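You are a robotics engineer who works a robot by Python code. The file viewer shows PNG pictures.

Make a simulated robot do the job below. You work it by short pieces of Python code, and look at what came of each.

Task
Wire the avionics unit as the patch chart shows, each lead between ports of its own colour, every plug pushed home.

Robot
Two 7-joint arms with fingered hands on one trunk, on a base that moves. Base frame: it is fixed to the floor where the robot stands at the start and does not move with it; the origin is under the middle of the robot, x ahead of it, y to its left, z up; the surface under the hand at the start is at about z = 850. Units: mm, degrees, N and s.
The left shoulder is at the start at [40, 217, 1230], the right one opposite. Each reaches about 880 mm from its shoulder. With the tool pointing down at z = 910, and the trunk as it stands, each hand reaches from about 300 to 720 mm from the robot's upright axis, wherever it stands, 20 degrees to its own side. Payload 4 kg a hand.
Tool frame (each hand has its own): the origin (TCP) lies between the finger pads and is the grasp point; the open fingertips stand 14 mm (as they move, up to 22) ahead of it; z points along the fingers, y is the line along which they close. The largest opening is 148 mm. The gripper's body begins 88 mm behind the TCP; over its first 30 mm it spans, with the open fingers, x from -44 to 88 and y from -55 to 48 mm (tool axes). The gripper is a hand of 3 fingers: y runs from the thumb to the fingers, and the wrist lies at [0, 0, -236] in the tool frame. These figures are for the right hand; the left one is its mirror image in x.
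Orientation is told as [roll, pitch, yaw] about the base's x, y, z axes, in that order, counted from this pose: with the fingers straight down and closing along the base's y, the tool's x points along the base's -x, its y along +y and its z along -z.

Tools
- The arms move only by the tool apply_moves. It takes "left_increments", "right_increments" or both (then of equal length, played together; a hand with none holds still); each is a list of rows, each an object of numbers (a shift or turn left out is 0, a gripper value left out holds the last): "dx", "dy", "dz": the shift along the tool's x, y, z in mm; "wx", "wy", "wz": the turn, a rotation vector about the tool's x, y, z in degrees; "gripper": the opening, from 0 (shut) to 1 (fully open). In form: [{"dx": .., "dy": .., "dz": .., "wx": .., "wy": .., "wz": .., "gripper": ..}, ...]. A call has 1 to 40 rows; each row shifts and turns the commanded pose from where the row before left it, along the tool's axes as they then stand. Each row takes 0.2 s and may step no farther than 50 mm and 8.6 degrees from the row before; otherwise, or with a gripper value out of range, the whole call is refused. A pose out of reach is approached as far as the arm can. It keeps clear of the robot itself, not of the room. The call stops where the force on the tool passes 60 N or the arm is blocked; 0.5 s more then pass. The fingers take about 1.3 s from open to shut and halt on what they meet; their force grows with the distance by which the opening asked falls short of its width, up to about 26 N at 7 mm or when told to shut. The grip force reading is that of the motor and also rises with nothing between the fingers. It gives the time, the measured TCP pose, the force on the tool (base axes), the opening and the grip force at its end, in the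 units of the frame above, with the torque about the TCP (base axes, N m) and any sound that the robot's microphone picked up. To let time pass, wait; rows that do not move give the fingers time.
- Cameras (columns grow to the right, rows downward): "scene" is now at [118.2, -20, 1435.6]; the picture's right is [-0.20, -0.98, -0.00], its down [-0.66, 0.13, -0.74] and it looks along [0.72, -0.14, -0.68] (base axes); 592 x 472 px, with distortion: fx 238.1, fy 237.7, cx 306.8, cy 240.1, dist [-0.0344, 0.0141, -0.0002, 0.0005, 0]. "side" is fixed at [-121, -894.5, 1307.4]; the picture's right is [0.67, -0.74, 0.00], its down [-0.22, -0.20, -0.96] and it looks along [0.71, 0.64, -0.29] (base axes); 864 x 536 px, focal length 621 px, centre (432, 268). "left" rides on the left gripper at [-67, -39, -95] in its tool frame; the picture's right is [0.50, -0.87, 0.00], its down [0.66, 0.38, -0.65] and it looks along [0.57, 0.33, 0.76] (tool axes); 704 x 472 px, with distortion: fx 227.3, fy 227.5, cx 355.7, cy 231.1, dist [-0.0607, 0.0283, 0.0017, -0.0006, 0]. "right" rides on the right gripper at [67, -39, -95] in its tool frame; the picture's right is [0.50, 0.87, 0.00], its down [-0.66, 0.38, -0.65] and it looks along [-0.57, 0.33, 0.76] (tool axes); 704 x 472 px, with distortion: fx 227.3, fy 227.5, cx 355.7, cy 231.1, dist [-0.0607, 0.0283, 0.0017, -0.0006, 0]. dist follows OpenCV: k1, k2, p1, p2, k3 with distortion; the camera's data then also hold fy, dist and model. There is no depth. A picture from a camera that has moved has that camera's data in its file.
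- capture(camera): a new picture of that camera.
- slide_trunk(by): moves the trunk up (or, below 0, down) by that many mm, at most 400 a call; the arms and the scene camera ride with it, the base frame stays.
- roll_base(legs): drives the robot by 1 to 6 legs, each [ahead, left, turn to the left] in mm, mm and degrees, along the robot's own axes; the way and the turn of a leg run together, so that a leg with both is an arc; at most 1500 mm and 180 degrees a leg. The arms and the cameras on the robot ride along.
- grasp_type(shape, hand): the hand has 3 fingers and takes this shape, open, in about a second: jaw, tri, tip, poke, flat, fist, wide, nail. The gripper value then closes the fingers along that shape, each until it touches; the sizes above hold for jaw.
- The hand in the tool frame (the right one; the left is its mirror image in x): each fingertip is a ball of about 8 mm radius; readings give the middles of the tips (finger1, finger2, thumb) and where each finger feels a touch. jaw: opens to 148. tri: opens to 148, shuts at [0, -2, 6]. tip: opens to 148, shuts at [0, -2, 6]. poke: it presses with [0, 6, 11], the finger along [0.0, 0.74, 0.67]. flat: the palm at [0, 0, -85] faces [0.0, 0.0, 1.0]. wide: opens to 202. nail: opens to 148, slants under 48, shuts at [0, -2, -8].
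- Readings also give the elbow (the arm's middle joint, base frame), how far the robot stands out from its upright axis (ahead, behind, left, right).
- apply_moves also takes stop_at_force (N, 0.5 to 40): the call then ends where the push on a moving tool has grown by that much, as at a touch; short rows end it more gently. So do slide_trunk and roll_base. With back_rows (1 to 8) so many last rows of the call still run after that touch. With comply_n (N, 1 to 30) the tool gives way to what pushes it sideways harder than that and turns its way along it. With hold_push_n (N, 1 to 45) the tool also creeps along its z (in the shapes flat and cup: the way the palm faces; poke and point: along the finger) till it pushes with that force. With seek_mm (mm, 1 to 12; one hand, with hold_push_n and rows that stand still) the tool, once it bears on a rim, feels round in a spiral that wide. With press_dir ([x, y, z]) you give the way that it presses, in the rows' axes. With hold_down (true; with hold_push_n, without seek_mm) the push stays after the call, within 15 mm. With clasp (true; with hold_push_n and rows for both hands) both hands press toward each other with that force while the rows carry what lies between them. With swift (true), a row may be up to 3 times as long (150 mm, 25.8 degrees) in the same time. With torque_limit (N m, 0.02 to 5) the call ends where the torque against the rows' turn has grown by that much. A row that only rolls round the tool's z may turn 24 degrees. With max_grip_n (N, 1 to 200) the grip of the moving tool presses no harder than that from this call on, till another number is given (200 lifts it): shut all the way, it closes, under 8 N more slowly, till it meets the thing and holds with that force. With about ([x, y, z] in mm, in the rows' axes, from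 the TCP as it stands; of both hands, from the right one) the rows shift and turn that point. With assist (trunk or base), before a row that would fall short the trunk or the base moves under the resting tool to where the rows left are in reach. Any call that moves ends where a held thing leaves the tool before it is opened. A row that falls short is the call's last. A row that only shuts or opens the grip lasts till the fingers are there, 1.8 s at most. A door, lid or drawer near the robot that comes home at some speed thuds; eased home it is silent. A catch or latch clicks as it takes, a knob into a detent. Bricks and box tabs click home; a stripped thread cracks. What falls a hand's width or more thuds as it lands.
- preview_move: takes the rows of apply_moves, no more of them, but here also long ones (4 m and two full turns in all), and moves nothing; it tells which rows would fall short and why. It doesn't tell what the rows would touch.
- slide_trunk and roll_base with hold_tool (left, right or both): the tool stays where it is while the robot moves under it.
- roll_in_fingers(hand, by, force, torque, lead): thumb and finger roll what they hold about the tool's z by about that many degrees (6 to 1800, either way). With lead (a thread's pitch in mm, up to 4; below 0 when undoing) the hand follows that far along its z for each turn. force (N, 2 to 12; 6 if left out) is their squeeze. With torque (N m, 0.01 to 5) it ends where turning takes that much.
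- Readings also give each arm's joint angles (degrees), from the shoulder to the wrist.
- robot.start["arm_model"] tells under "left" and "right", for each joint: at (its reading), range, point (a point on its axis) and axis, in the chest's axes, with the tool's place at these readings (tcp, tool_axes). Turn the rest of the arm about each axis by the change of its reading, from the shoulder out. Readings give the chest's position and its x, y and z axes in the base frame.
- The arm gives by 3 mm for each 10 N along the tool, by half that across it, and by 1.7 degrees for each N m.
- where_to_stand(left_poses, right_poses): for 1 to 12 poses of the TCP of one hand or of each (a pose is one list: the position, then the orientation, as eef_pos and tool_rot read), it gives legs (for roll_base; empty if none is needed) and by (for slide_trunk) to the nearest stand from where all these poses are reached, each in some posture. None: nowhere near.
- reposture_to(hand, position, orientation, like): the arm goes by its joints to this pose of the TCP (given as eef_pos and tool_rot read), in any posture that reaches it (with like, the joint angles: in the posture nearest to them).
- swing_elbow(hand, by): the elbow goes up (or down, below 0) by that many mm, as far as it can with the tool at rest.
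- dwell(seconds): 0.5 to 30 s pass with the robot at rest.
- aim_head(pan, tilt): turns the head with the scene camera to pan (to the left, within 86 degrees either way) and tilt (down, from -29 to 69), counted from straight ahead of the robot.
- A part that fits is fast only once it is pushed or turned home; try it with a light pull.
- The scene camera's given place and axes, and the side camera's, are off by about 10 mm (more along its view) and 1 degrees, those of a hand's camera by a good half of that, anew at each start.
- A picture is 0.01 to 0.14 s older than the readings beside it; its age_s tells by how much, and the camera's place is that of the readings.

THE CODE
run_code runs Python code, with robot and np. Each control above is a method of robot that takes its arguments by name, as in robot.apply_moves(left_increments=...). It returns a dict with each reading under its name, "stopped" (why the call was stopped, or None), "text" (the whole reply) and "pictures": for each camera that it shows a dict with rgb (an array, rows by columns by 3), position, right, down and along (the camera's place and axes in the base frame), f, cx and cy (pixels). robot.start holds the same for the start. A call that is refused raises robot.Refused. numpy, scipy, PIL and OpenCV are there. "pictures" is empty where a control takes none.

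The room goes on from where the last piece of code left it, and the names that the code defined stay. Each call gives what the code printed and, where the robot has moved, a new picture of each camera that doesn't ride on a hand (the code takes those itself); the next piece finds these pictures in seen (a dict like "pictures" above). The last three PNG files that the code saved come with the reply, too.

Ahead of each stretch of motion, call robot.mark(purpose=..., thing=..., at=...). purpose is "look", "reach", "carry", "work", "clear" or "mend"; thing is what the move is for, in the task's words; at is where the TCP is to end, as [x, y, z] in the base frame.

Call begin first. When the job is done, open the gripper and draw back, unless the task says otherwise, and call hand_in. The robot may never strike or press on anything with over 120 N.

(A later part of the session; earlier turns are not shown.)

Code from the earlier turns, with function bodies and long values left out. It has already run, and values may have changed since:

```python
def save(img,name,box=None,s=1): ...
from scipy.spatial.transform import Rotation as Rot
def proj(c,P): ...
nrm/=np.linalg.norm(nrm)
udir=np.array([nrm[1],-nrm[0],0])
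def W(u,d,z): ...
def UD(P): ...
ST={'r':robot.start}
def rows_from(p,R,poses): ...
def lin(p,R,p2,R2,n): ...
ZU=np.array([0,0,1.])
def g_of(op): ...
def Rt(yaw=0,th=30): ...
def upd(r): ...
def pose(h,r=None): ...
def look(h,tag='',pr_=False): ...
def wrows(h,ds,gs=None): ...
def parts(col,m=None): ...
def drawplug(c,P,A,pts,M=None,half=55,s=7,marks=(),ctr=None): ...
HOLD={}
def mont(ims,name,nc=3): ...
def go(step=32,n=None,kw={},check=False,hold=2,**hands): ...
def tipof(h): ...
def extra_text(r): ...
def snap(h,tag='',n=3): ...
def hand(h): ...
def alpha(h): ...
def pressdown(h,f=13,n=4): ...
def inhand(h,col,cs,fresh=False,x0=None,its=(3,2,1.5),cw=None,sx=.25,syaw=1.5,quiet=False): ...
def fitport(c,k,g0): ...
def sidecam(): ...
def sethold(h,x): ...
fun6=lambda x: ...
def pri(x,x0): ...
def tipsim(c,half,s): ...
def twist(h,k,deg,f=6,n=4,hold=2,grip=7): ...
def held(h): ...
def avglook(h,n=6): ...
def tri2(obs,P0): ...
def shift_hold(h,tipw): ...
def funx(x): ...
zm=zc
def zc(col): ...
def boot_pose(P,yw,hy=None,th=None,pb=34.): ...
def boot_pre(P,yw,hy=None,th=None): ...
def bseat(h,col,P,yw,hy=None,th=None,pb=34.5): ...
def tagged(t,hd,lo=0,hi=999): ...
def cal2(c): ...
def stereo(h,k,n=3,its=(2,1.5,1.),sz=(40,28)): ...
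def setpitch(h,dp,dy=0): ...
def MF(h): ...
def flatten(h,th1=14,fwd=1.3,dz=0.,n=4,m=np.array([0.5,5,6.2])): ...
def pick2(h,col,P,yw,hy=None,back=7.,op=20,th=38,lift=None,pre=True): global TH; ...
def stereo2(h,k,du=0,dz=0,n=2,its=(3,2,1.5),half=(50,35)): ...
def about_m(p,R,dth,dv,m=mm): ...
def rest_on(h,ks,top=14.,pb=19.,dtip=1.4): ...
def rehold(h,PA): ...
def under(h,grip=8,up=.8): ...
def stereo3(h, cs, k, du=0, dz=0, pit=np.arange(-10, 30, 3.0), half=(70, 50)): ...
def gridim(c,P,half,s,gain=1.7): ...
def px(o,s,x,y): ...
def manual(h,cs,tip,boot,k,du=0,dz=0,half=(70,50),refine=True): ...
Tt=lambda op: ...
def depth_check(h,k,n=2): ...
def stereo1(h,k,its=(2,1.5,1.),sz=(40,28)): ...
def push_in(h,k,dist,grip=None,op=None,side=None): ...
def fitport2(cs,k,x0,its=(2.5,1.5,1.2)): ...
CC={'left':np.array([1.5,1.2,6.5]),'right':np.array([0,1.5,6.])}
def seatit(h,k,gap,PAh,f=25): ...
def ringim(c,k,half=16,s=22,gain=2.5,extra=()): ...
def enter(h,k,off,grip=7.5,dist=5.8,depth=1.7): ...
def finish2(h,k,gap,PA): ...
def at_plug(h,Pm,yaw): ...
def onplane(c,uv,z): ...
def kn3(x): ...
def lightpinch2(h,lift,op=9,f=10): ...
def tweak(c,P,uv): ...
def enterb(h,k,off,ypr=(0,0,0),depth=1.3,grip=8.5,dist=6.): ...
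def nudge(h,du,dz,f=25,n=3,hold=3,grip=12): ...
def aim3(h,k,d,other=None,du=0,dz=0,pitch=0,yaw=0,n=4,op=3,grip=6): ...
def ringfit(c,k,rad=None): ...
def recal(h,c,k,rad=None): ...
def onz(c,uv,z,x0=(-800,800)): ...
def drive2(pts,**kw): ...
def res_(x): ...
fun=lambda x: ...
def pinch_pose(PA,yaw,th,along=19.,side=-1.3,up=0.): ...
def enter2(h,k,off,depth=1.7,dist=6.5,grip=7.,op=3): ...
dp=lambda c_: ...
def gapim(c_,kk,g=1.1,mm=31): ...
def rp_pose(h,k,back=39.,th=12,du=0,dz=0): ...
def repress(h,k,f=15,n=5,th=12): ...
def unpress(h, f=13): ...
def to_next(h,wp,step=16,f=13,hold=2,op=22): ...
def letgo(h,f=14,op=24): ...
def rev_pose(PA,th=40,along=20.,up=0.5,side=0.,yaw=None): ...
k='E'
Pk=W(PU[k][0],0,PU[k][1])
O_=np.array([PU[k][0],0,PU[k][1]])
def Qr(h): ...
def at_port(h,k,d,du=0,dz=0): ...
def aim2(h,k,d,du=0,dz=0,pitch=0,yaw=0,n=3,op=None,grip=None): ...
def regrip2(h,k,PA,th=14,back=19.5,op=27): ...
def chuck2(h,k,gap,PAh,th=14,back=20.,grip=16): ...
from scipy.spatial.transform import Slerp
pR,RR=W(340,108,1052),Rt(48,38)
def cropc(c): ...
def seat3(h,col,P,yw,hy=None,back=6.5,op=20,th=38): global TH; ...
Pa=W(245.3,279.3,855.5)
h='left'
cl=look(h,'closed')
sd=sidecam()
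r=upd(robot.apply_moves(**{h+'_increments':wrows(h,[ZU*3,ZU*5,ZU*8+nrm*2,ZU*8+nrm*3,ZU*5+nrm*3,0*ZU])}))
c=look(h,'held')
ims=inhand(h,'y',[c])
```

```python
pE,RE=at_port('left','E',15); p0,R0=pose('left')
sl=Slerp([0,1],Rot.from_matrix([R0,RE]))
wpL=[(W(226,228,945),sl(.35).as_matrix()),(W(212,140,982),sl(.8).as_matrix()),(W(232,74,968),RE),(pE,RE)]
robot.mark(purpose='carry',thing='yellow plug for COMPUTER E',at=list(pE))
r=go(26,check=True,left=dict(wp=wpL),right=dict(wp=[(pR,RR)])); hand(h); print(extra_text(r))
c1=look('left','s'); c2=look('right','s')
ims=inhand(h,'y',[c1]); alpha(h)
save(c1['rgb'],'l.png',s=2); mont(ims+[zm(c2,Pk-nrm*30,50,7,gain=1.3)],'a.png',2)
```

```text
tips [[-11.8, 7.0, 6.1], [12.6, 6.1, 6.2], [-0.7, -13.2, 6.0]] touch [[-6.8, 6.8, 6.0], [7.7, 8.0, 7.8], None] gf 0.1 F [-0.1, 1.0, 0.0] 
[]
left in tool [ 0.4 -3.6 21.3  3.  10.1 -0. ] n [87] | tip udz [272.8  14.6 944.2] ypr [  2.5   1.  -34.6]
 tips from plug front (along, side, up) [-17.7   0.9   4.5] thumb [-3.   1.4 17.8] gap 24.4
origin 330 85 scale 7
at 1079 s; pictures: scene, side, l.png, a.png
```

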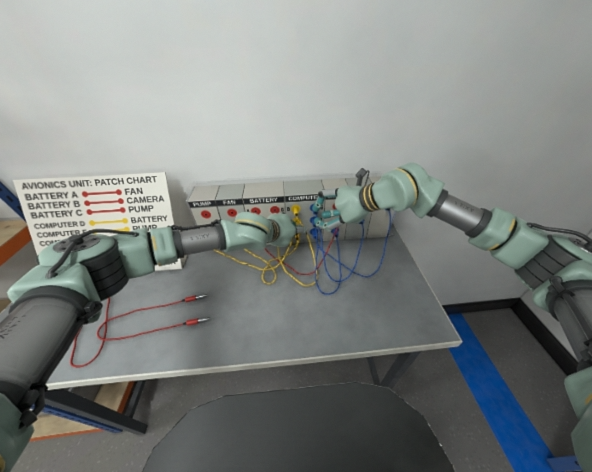

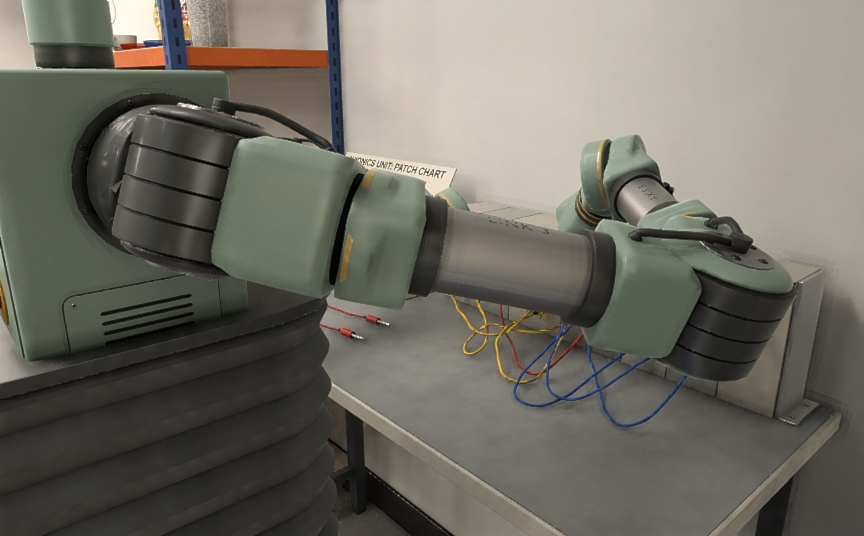

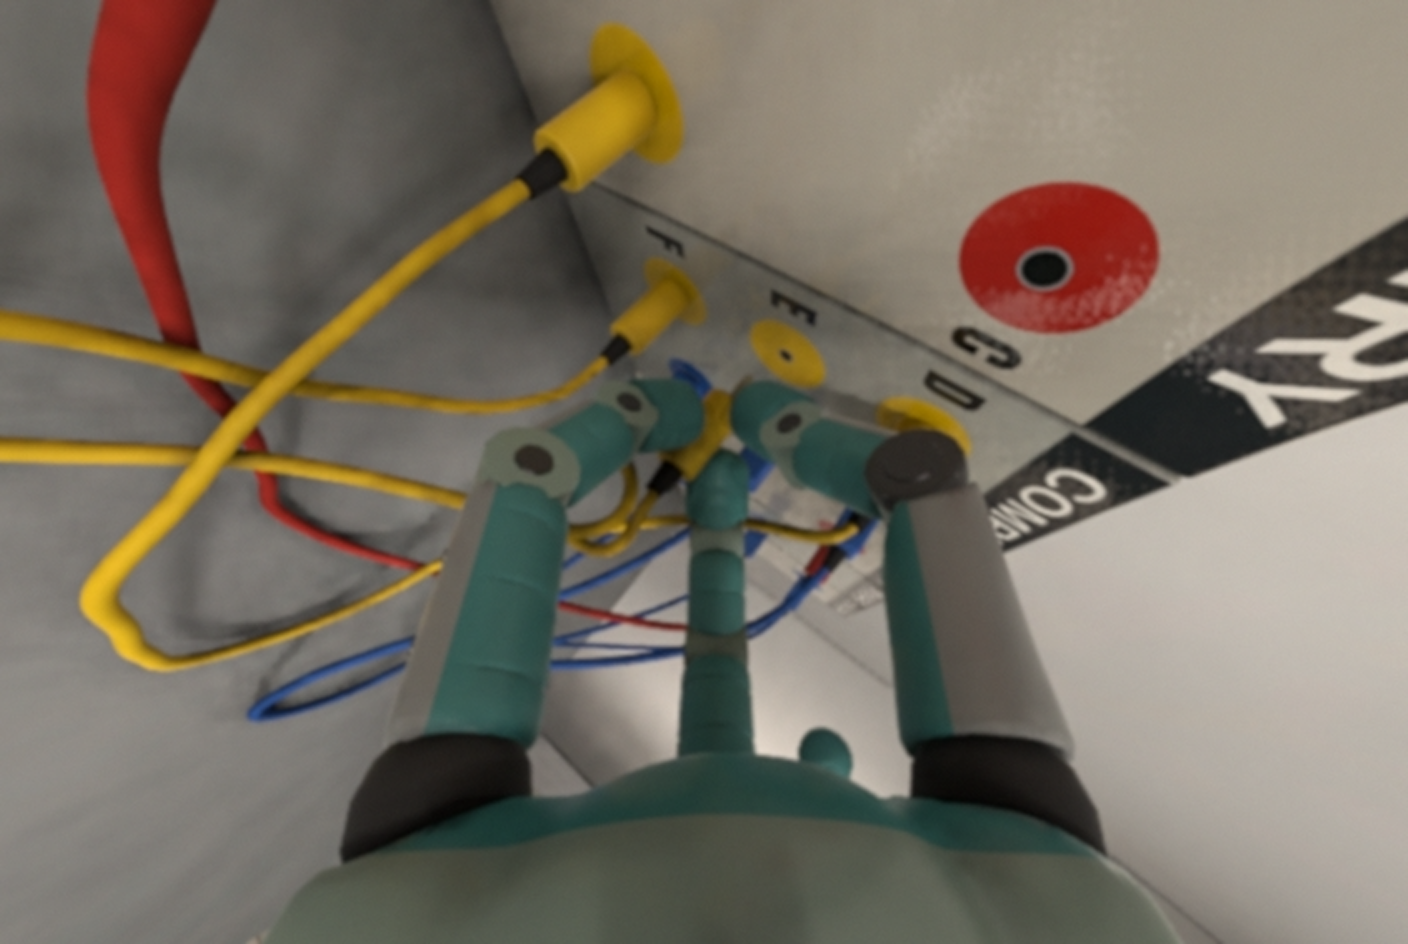

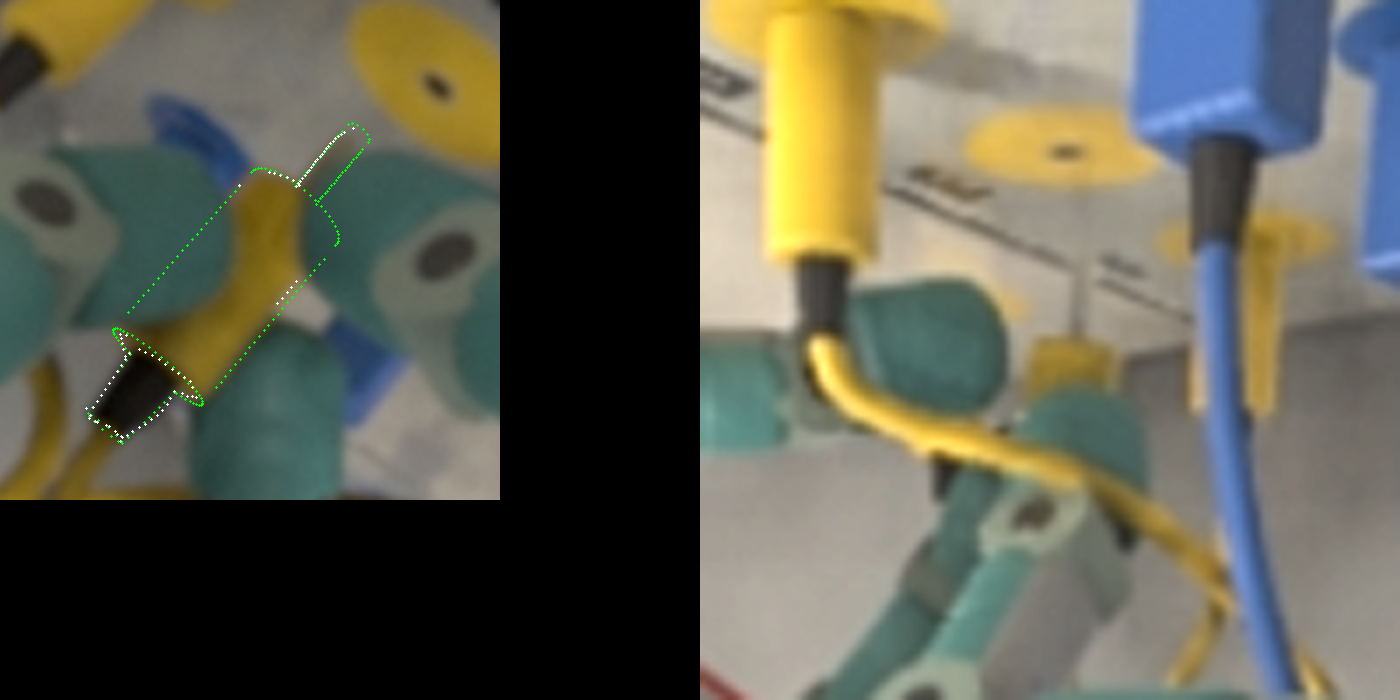

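```python
x_mono=HOLD[h]['x'].copy()
a=gridim(c1,Pk-nrm*12,30,12,gain=2.2); b=gridim(c2,Pk-nrm*16,30,12,gain=2.2)
mont([a,b],'b.png',2)
ims=inhand(h,'y',[c1,c2],x0=x_mono,sx=3,syaw=3); alpha(h); print(UD(tipof(h))-O_)
print(proj(c1,Pk),proj(c2,Pk),proj(c1,tipof(h)),proj(c2,tipof(h)))
p,R=pose(h); H=HOLD[h]
mont([drawplug(c_,p+R@H['P'],R@H['A'],parts('y'),half=hf,s=s,marks=[Pk]) for c_,hf,s in((c1,50,7),(c2,35,10))],'a.png',2)
```

```text
origin 352 159 scale 12
origin 350 91 scale 12
left in tool [ 0.9 -3.2 22.1  2.9  9.8  0. ] n [85, 83] | tip udz [273.7  14.4 943.8] ypr [  2.2   0.8 -34.6]
 tips from plug front (along, side, up) [-17.9   1.4   5.2] thumb [-3.3  1.9 18.6] gap 24.4
[-3.1 14.4 -3.3]
[[392.7 177.4]] [[381.6 105.8]] [[376.4 186.8]] [[380.5 121.6]]
at 1079 s; pictures: b.png, a.png
```

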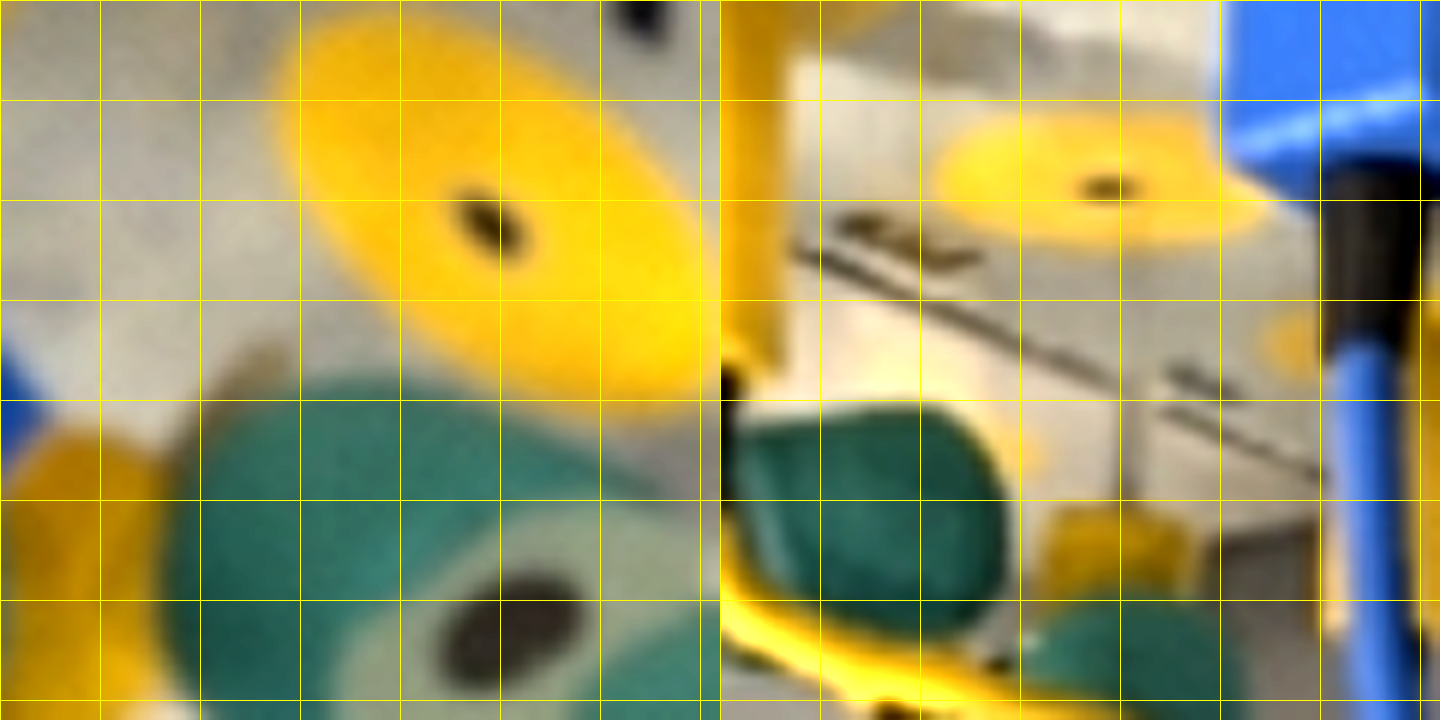

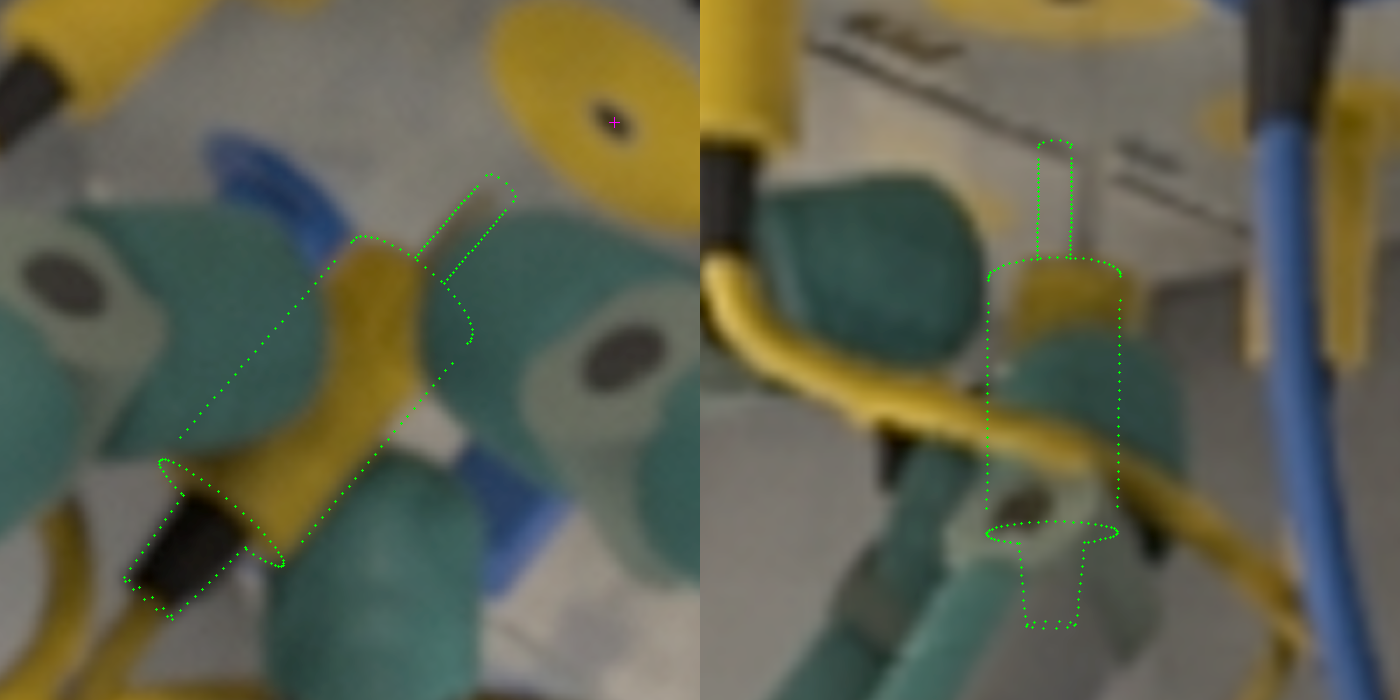

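```python
c1t=tweak(c1,Pk,px((352,159),12,490,226)); c2t=tweak(c2,Pk,px((350,91),12,388,188))
q,e=tri2([(c1t,px((352,159),12,287,358)),(c2t,px((350,91),12,412,372))],tipof(h)); print(UD(q)-O_,e)
shift_hold(h,q); x0=HOLD[h]['x'].copy(); print(x0)
ims=inhand(h,'y',[c1t,c2t],x0=x0,its=(1.5,1.2,1.),sx=5,syaw=4); alpha(h); print(UD(tipof(h))-O_)
p,R=pose(h); H=HOLD[h]
mont([drawplug(c_,p+R@H['P'],R@H['A'],parts('y'),half=hf,s=s,marks=[Pk]) for c_,hf,s in((c1t,50,7),(c2t,35,10))],'a.png',2)
```

```text
[ 0.1 14.  -4.2] [-0.2  0.1 -0.2 -0.3]
[ 3.  -1.8 24.3  2.9  9.8  0. ]
left in tool [ 2.7 -1.6 24.   1.9  8.2  0. ] n [72, 122] | tip udz [277.   14.2 942.7] ypr [  0.5   0.1 -34.8]
 tips from plug front (along, side, up) [-18.1   2.9   7.2] thumb [-4.   3.6 21. ] gap 24.4
[ 0.2 14.2 -4.4]
at 1079 s; pictures: a.png
```

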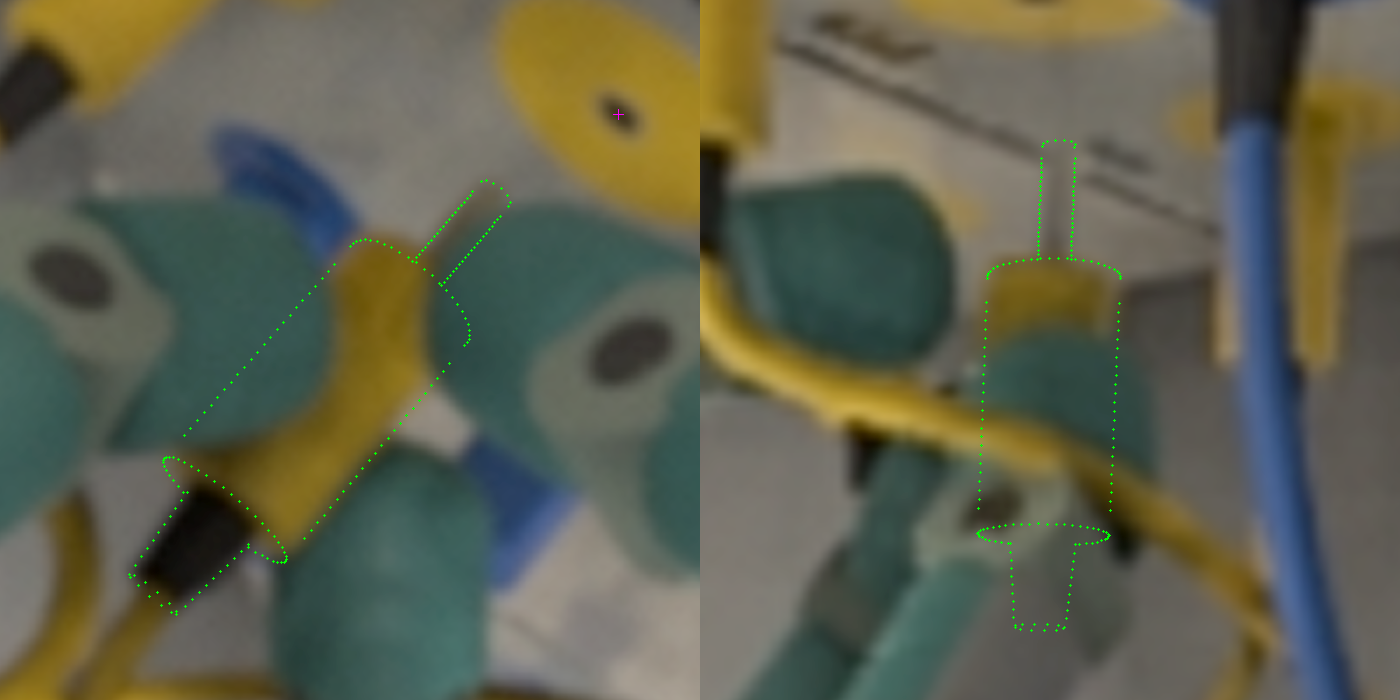

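```python
robot.mark(purpose='work',thing='yellow plug into COMPUTER E',at=list(at_port(h,k,-13.5)[0]))
v=-udir*.2+ZU*4.4
r=upd(robot.apply_moves(**{h+'_increments':wrows(h,[v*.5+nrm*4,v*.5+nrm*4.5,nrm*2.7,0*ZU,0*ZU])})); hand(h)
s1=snap('left','s'); s2=snap('right','s')
```

```text
tips [[-11.8, 7.0, 6.1], [11.2, 7.4, 6.6], [-0.7, -13.2, 6.0]] touch [[-7.0, 8.1, 7.0], [7.2, 8.0, 7.5], None] gf 0.1 F [-0.9, 0.1, -0.5]
at 1080 s; pictures: scene, side
```

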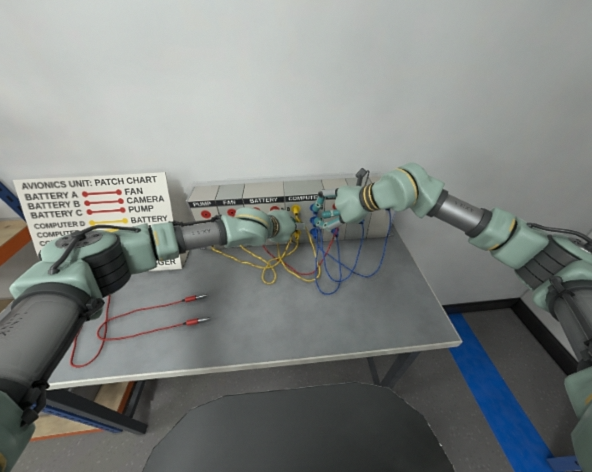

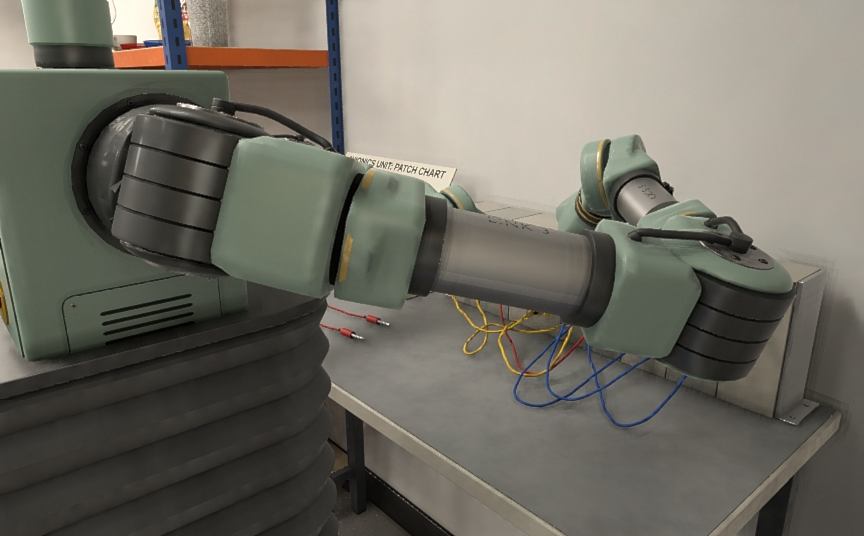

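```python
c1=look('left','s'); c2=look('right','s')
a=gridim(c1,Pk-nrm*7,22,16,gain=2.2); b=gridim(c2,Pk-nrm*10,22,16,gain=2.2)
mont([a,b],'b.png',2)
ims=inhand(h,'y',[c1,c2],x0=HOLD[h]['x'],its=(1.5,1.2,1.),sx=5,syaw=4); alpha(h); print(UD(tipof(h))-O_)
print(proj(c1,Pk),proj(c2,Pk),proj(c1,tipof(h)),proj(c2,tipof(h)))
p,R=pose(h); H=HOLD[h]
mont([drawplug(c_,p+R@H['P'],R@H['A'],parts('y'),half=hf,s=s,marks=[Pk]) for c_,hf,s in((c1,50,7),(c2,35,10))],'a.png',2)
```

```text
origin 347 172 scale 16
origin 359 93 scale 16
left in tool [ 3.  -1.2 25.  -0.7  5.3  0. ] n [67, 71] | tip udz [280.1   0.3 945.9] ypr [ -3.3  -0.8 -35.2]
 tips from plug front (along, side, up) [-19.4   3.    6.6] thumb [-5.6  3.6 21.7] gap 23.0
[ 3.2  0.3 -1.2]
[[376.  186.9]] [[382.2 105.7]] [[374.3 189.1]] [[385.4 105.7]]
at 1080 s; pictures: b.png, a.png
```

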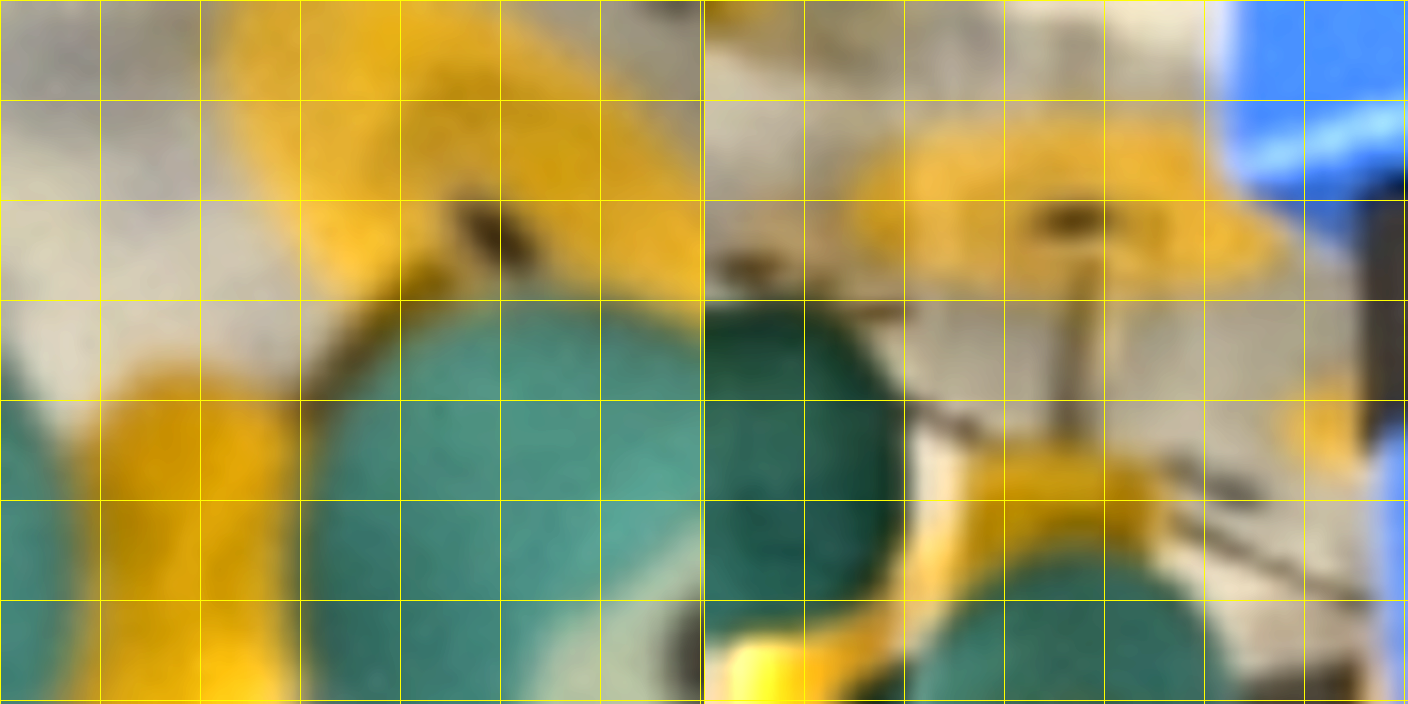

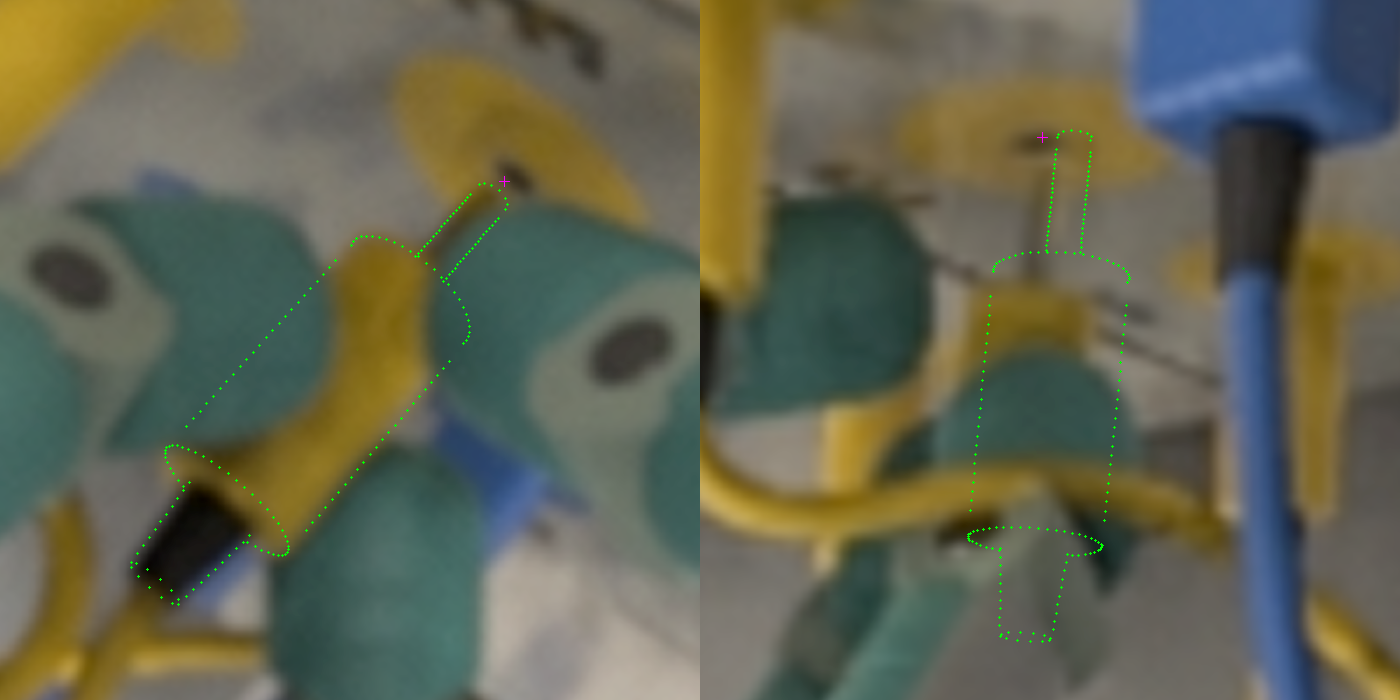

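```python
c1t=tweak(c1,Pk,px((347,172),16,493,235)); c2t=tweak(c2,Pk,px((359,93),16,371,219))
q,e=tri2([(c1t,px((347,172),16,450,280)),(c2t,px((359,93),16,392,254))],tipof(h)); print(UD(q)-O_,e)
sethold(h,[2.7,-1.6,24.,1.9,8.2,0]); print('pred',UD(tipof(h))-O_); shift_hold(h,q); x0=HOLD[h]['x'].copy(); print(x0)
ims=inhand(h,'y',[c1t,c2t],x0=x0,its=(1.2,1.),sx=5,syaw=4); alpha(h); print(UD(tipof(h))-O_)
p,R=pose(h); H=HOLD[h]
mont([drawplug(c_,p+R@H['P'],R@H['A'],parts('y'),half=hf,s=s,marks=[Pk]) for c_,hf,s in((c1t,50,7),(c2t,35,10))],'a.png',2)
```

```text
[ 1.2  2.2 -0.7] [-0.1  0.  -0.  -0.1]
pred [ 1.6  0.7 -0.3]
[ 2.3 -0.5 23.   1.9  8.2  0. ]
left in tool [ 1.5 -1.3 22.6  2.5 10.1  0. ] n [77, 77] | tip udz [276.6   1.8 947. ] ypr [  2.1   1.3 -34.8]
 tips from plug front (along, side, up) [-17.1   2.6   6.4] thumb [-2.2  2.4 20.3] gap 23.0
[-0.3  1.8 -0.1]
at 1080 s; pictures: a.png
```

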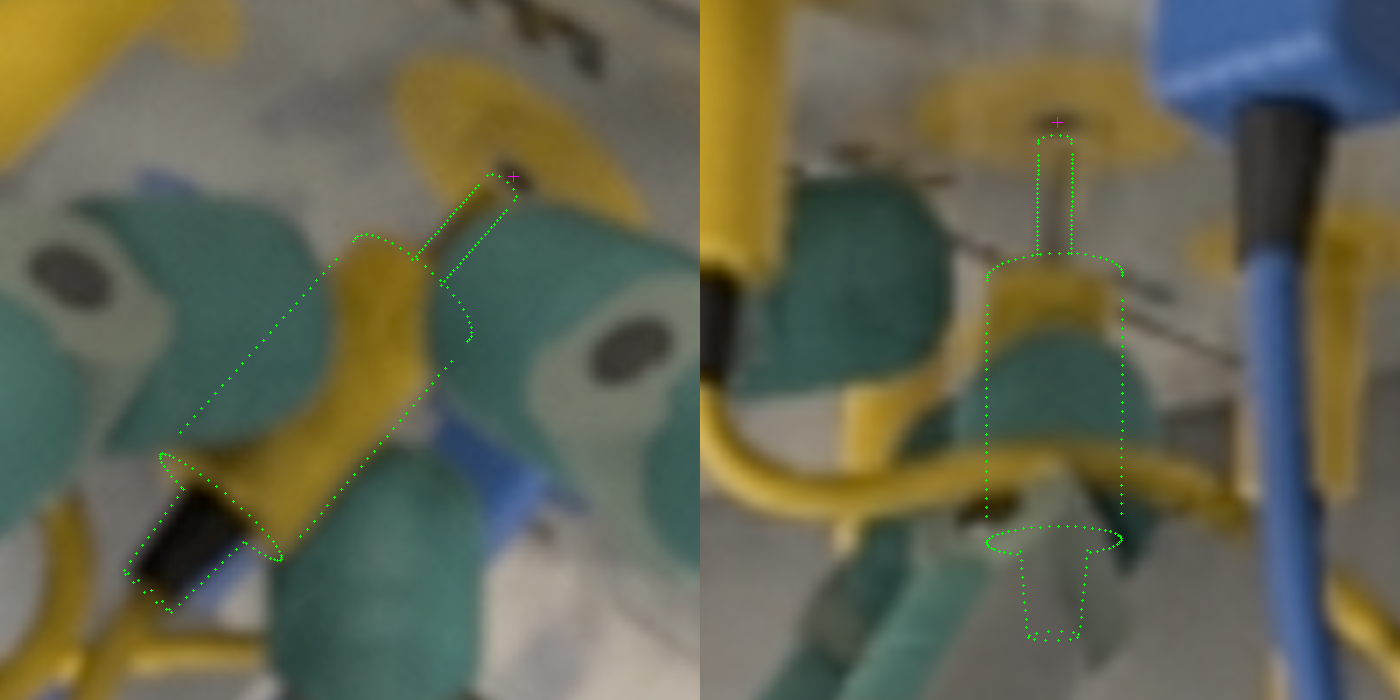

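```python
r=upd(robot.apply_moves(**{h+'_increments':wrows(h,[-udir*.4+ZU*.4+nrm*.6,nrm*1.5,nrm*1.5,nrm*1.5,nrm*1.5,nrm*1.2,0*ZU,0*ZU,0*ZU])})); print('F',MF(h)); hand(h)
```

```text
F [-0.4  4.1 -0.2]
 tips [[-11.1, 6.8, 6.1], [11.2, 7.4, 6.6], [-0.7, -13.2, 6.0]] touch [[-6.5, 8.1, 7.1], [7.7, 8.2, 7.6], None] gf 0.1 F [-3.8, 0.7, 0.0]
at 1083 s; pictures: scene, side
```

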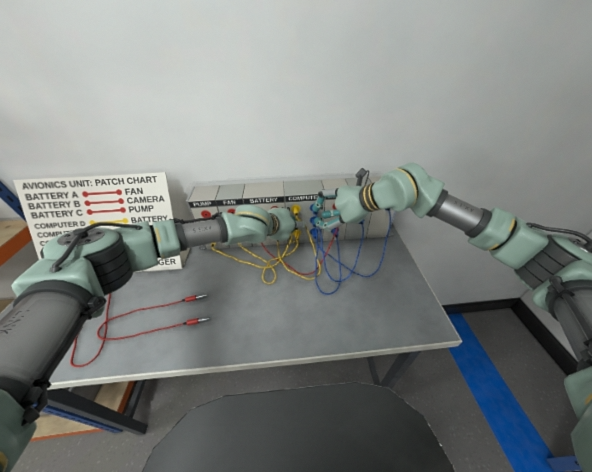

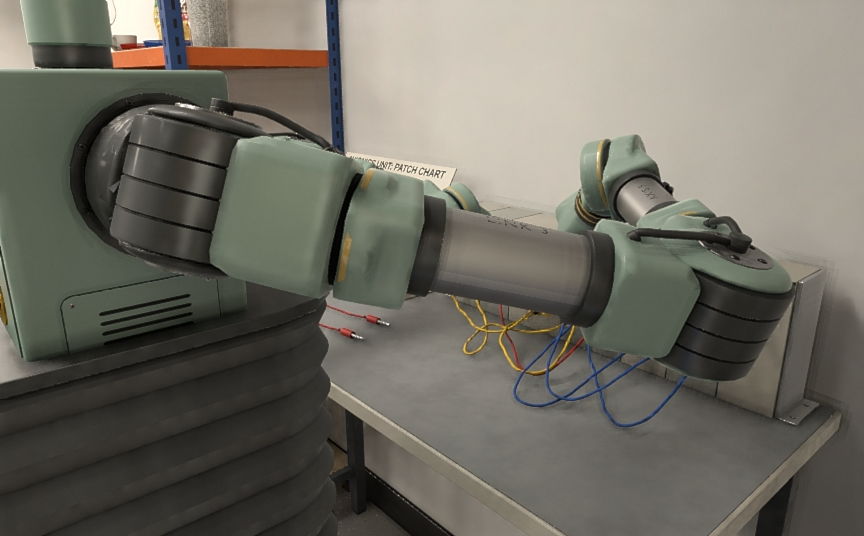

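```python
c1=look('left','s'); c2=look('right','s')
a=gridim(c1,Pk-nrm*12,32,11,gain=1.8); b=gridim(c2,Pk-nrm*14,32,11,gain=1.8)
mont([a,b],'b.png',2)
print('pred',UD(tipof(h))-O_)
ims=inhand(h,'y',[c1],x0=HOLD[h]['x'],its=(2,1.5,1.2,1.),sx=.5,syaw=4); alpha(h); print(UD(tipof(h))-O_)
x,PA,im=fitport(c1,k,8); mont(ims+[im],'a.png',2)
```

```text
origin 325 173 scale 11
origin 349 87 scale 11
pred [-1.1 -3.8  1.5]
left in tool [ 0.6 -1.9 22.1  2.8  8.3 -0. ] n [59] | tip udz [274.8  -4.  948.3] ypr [  1.3  -0.4 -34.6]
 tips from plug front (along, side, up) [-17.4   1.5   5.2] thumb [-2.9  1.6 19.4] gap 22.3
[-2.  -4.   1.2]
in port E gap,yaw,pitch,du,dz [ 9.1  0.6 -0.8  0.1  0.4] n 65
at 1083 s; pictures: b.png, a.png
```

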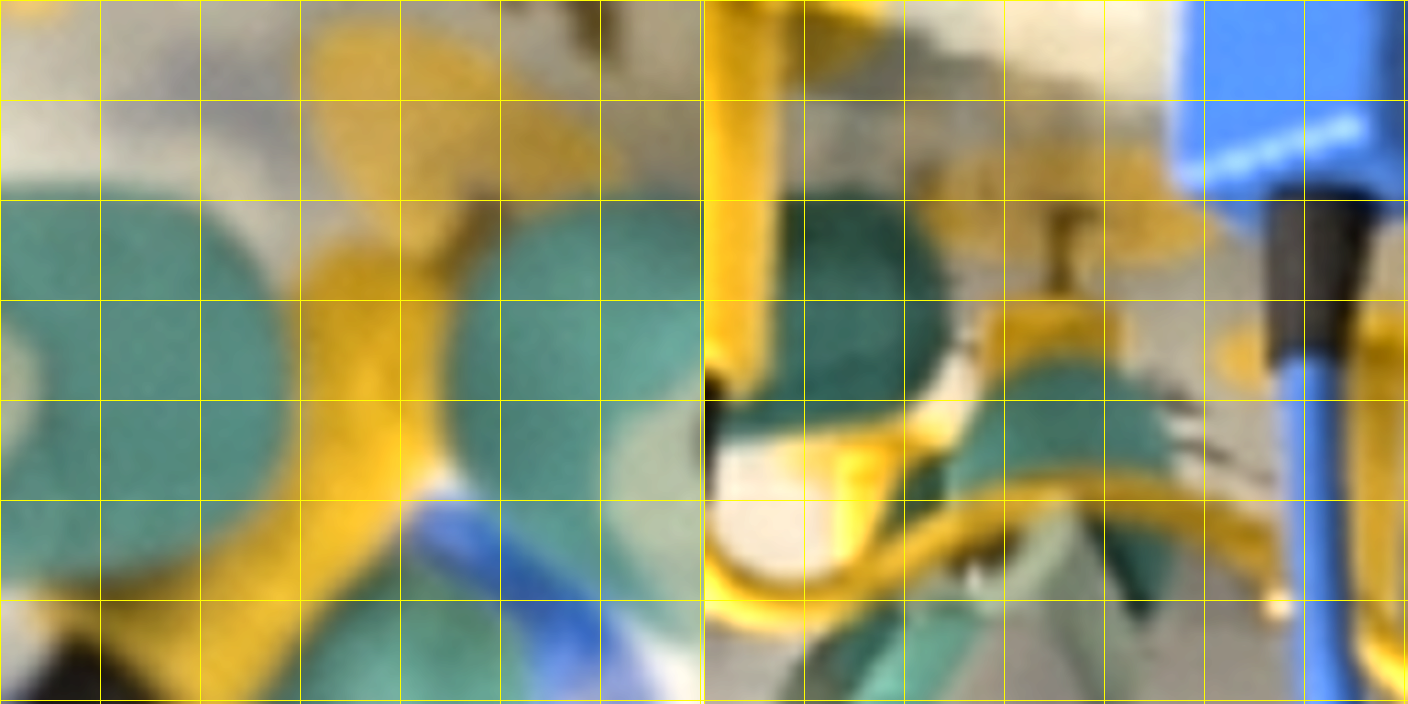

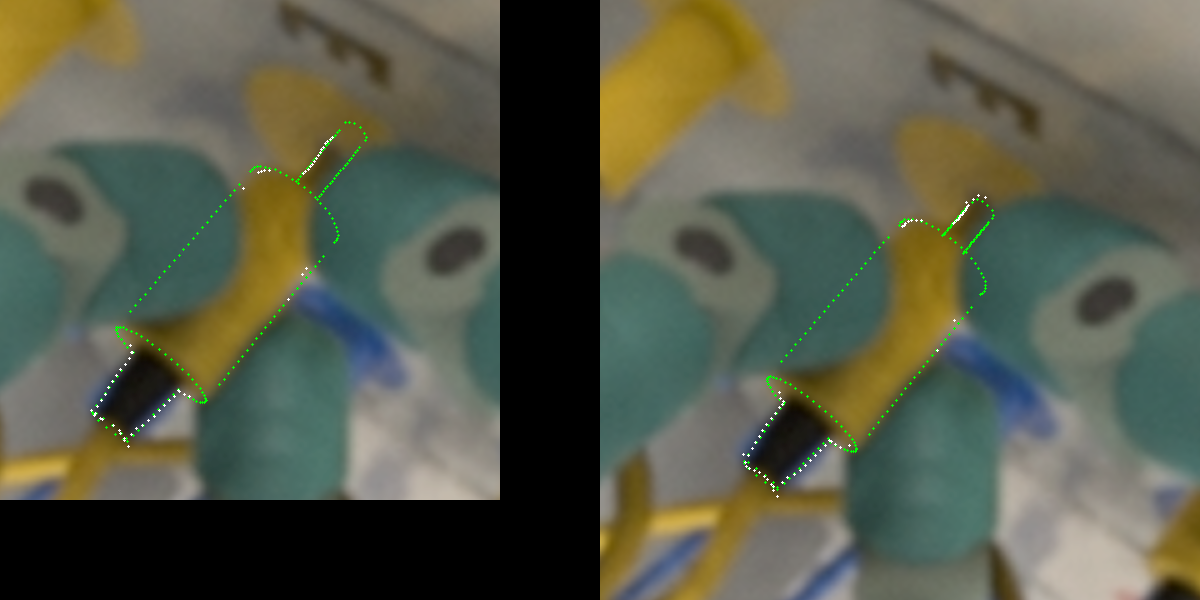

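```python
r=upd(robot.apply_moves(**{h+'_increments':wrows(h,[nrm*.6+udir*.4-ZU*.4,nrm*1.,nrm*1.,nrm*1.,0*ZU,0*ZU,0*ZU],[g_of(3)]+[None]*6)},max_grip_n=6.5)); print('F',MF(h)); hand(h)
```

```text
F [-1.   2.7  2.4]
 tips [[-9.8, 3.1, 6.0], [8.7, 5.5, 7.1], [-0.3, -7.8, 5.1]] touch [[-6.0, 6.3, 15.0], [4.8, 7.9, 15.2], None] gf 0.0 F [-2.2, 1.4, 1.4]
at 1085 s; pictures: scene, side
```

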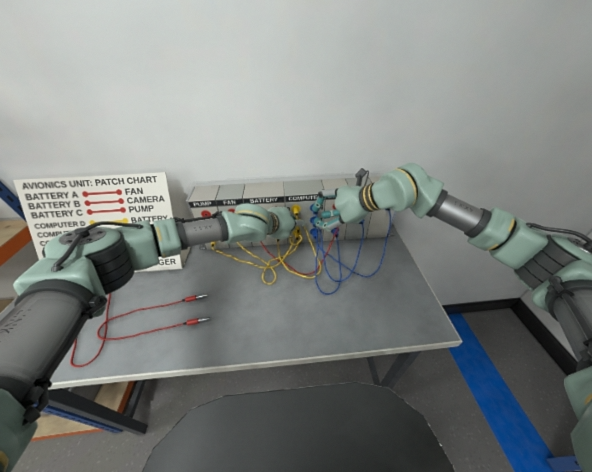

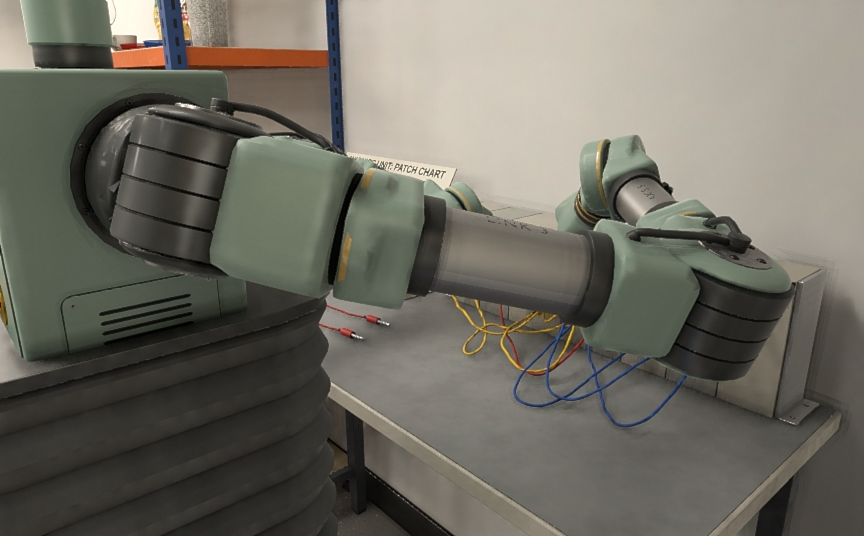

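```python
c1=look('left','s'); c2=look('right','s')
x,PA,im=fitport(c1,k,7); x2,PA_2,im2=fitport(c2,k,7); mont([im,im2,zm(c2,Pk-nrm*30,60,5,gain=1.3)],'a.png',3)
p,R=pose(h); print('chuck centre from plug front',PA[1].T@(p+R@CC[h]-PA[0]))
Rn=Qr(h)@Rt(0,14); pn=PA[0]-PA[1][:,0]*19.5-Rn@CC[h]
print([(UD(pn+Rn@v)-O_).round(0) for v in np.array([[0,0,-88.],[0,0,-236],[-67,-39,-95],[18.7,10.7,6],[-18.7,10.7,6],[0,-21.5,6],[44,26,-35],[-44,26,-35],[0,-51,-35]])])
print(robot.preview_move(left_increments=rows_from(p,R,lin(p,R,pn,Rn,5)))['text'])
```

```text
in port E gap,yaw,pitch,du,dz [ 5.4  0.1 -5.7 -0.2 -0.3] n 47
in port E gap,yaw,pitch,du,dz [ 4.4  0.2  8.7 -0.3  0.1] n 94
origin 321 75 scale 5
chuck centre from plug front [-13.1   6.1   7.6]
[array([-15., 116.,  21.]), array([-36., 260.,  50.]), array([-93., 114.,  15.]), array([19., 28.,  5.]), array([-11.,  28., -17.]), array([-14.,  20.,  19.]), array([43., 71., 15.]), array([-29.,  71., -35.]), array([-36.,  52.,  51.])]
every row is in reach
left fingertips at the last pose, as now bent (base frame): [[774.0, -400.0, 942.0], [771.0, -415.0, 953.0], [776.0, -400.0, 959.0]]
at 1087 s; pictures: scene, side, a.png
```

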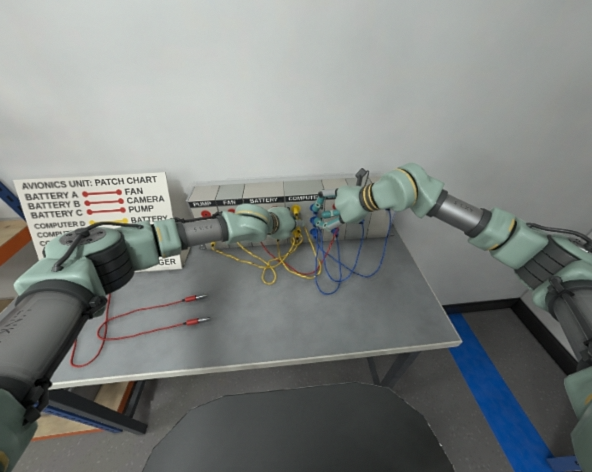

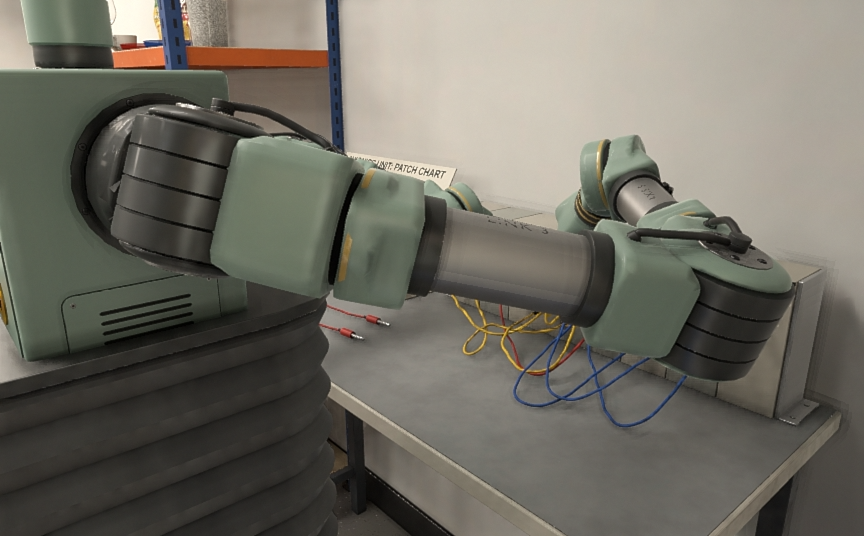

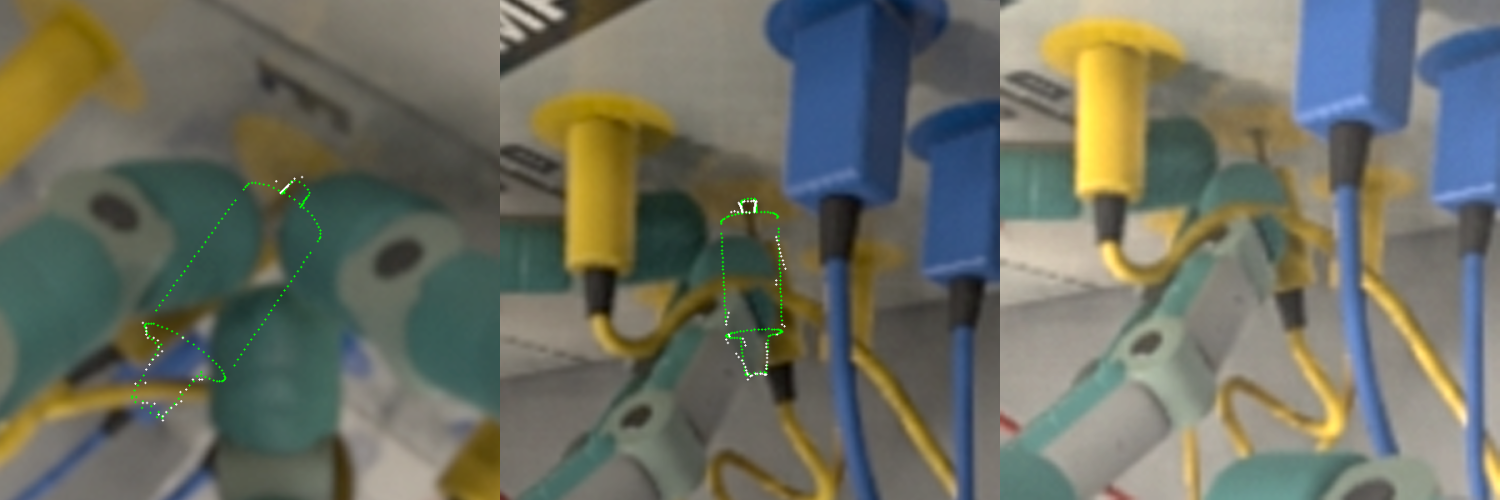

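```python
c1=look('left','s'); c2=look('right','s')
a=gridim(c1,Pk-nrm*25,70,5,gain=1.8); b=gridim(c2,Pk-nrm*30,35,10,gain=1.8)
mont([a,b],'b.png',2); print(proj(c1,Pk),proj(c2,Pk))
p,R=pose(h); print([(UD(p+R@np.array(t))-O_).round(1) for t in ST['r']['left_fingertips']]); print([(UD(p+R@np.array(t))-O_).round(1) for t in ST['r']['left_touch'] if t])
```

```text
origin 269 155 scale 5
origin 347 98 scale 10
[[364.3 197.5]] [[384.2 103.7]]
[array([-15. ,  19.1,   1.7]), array([ 1.5, 20.5, 10.3]), array([-11.8,  12.1,  14. ])]
[array([-6.8, 15.2, -3.1]), array([ 2.7, 16.5,  2. ])]
at 1087 s; pictures: b.png
```

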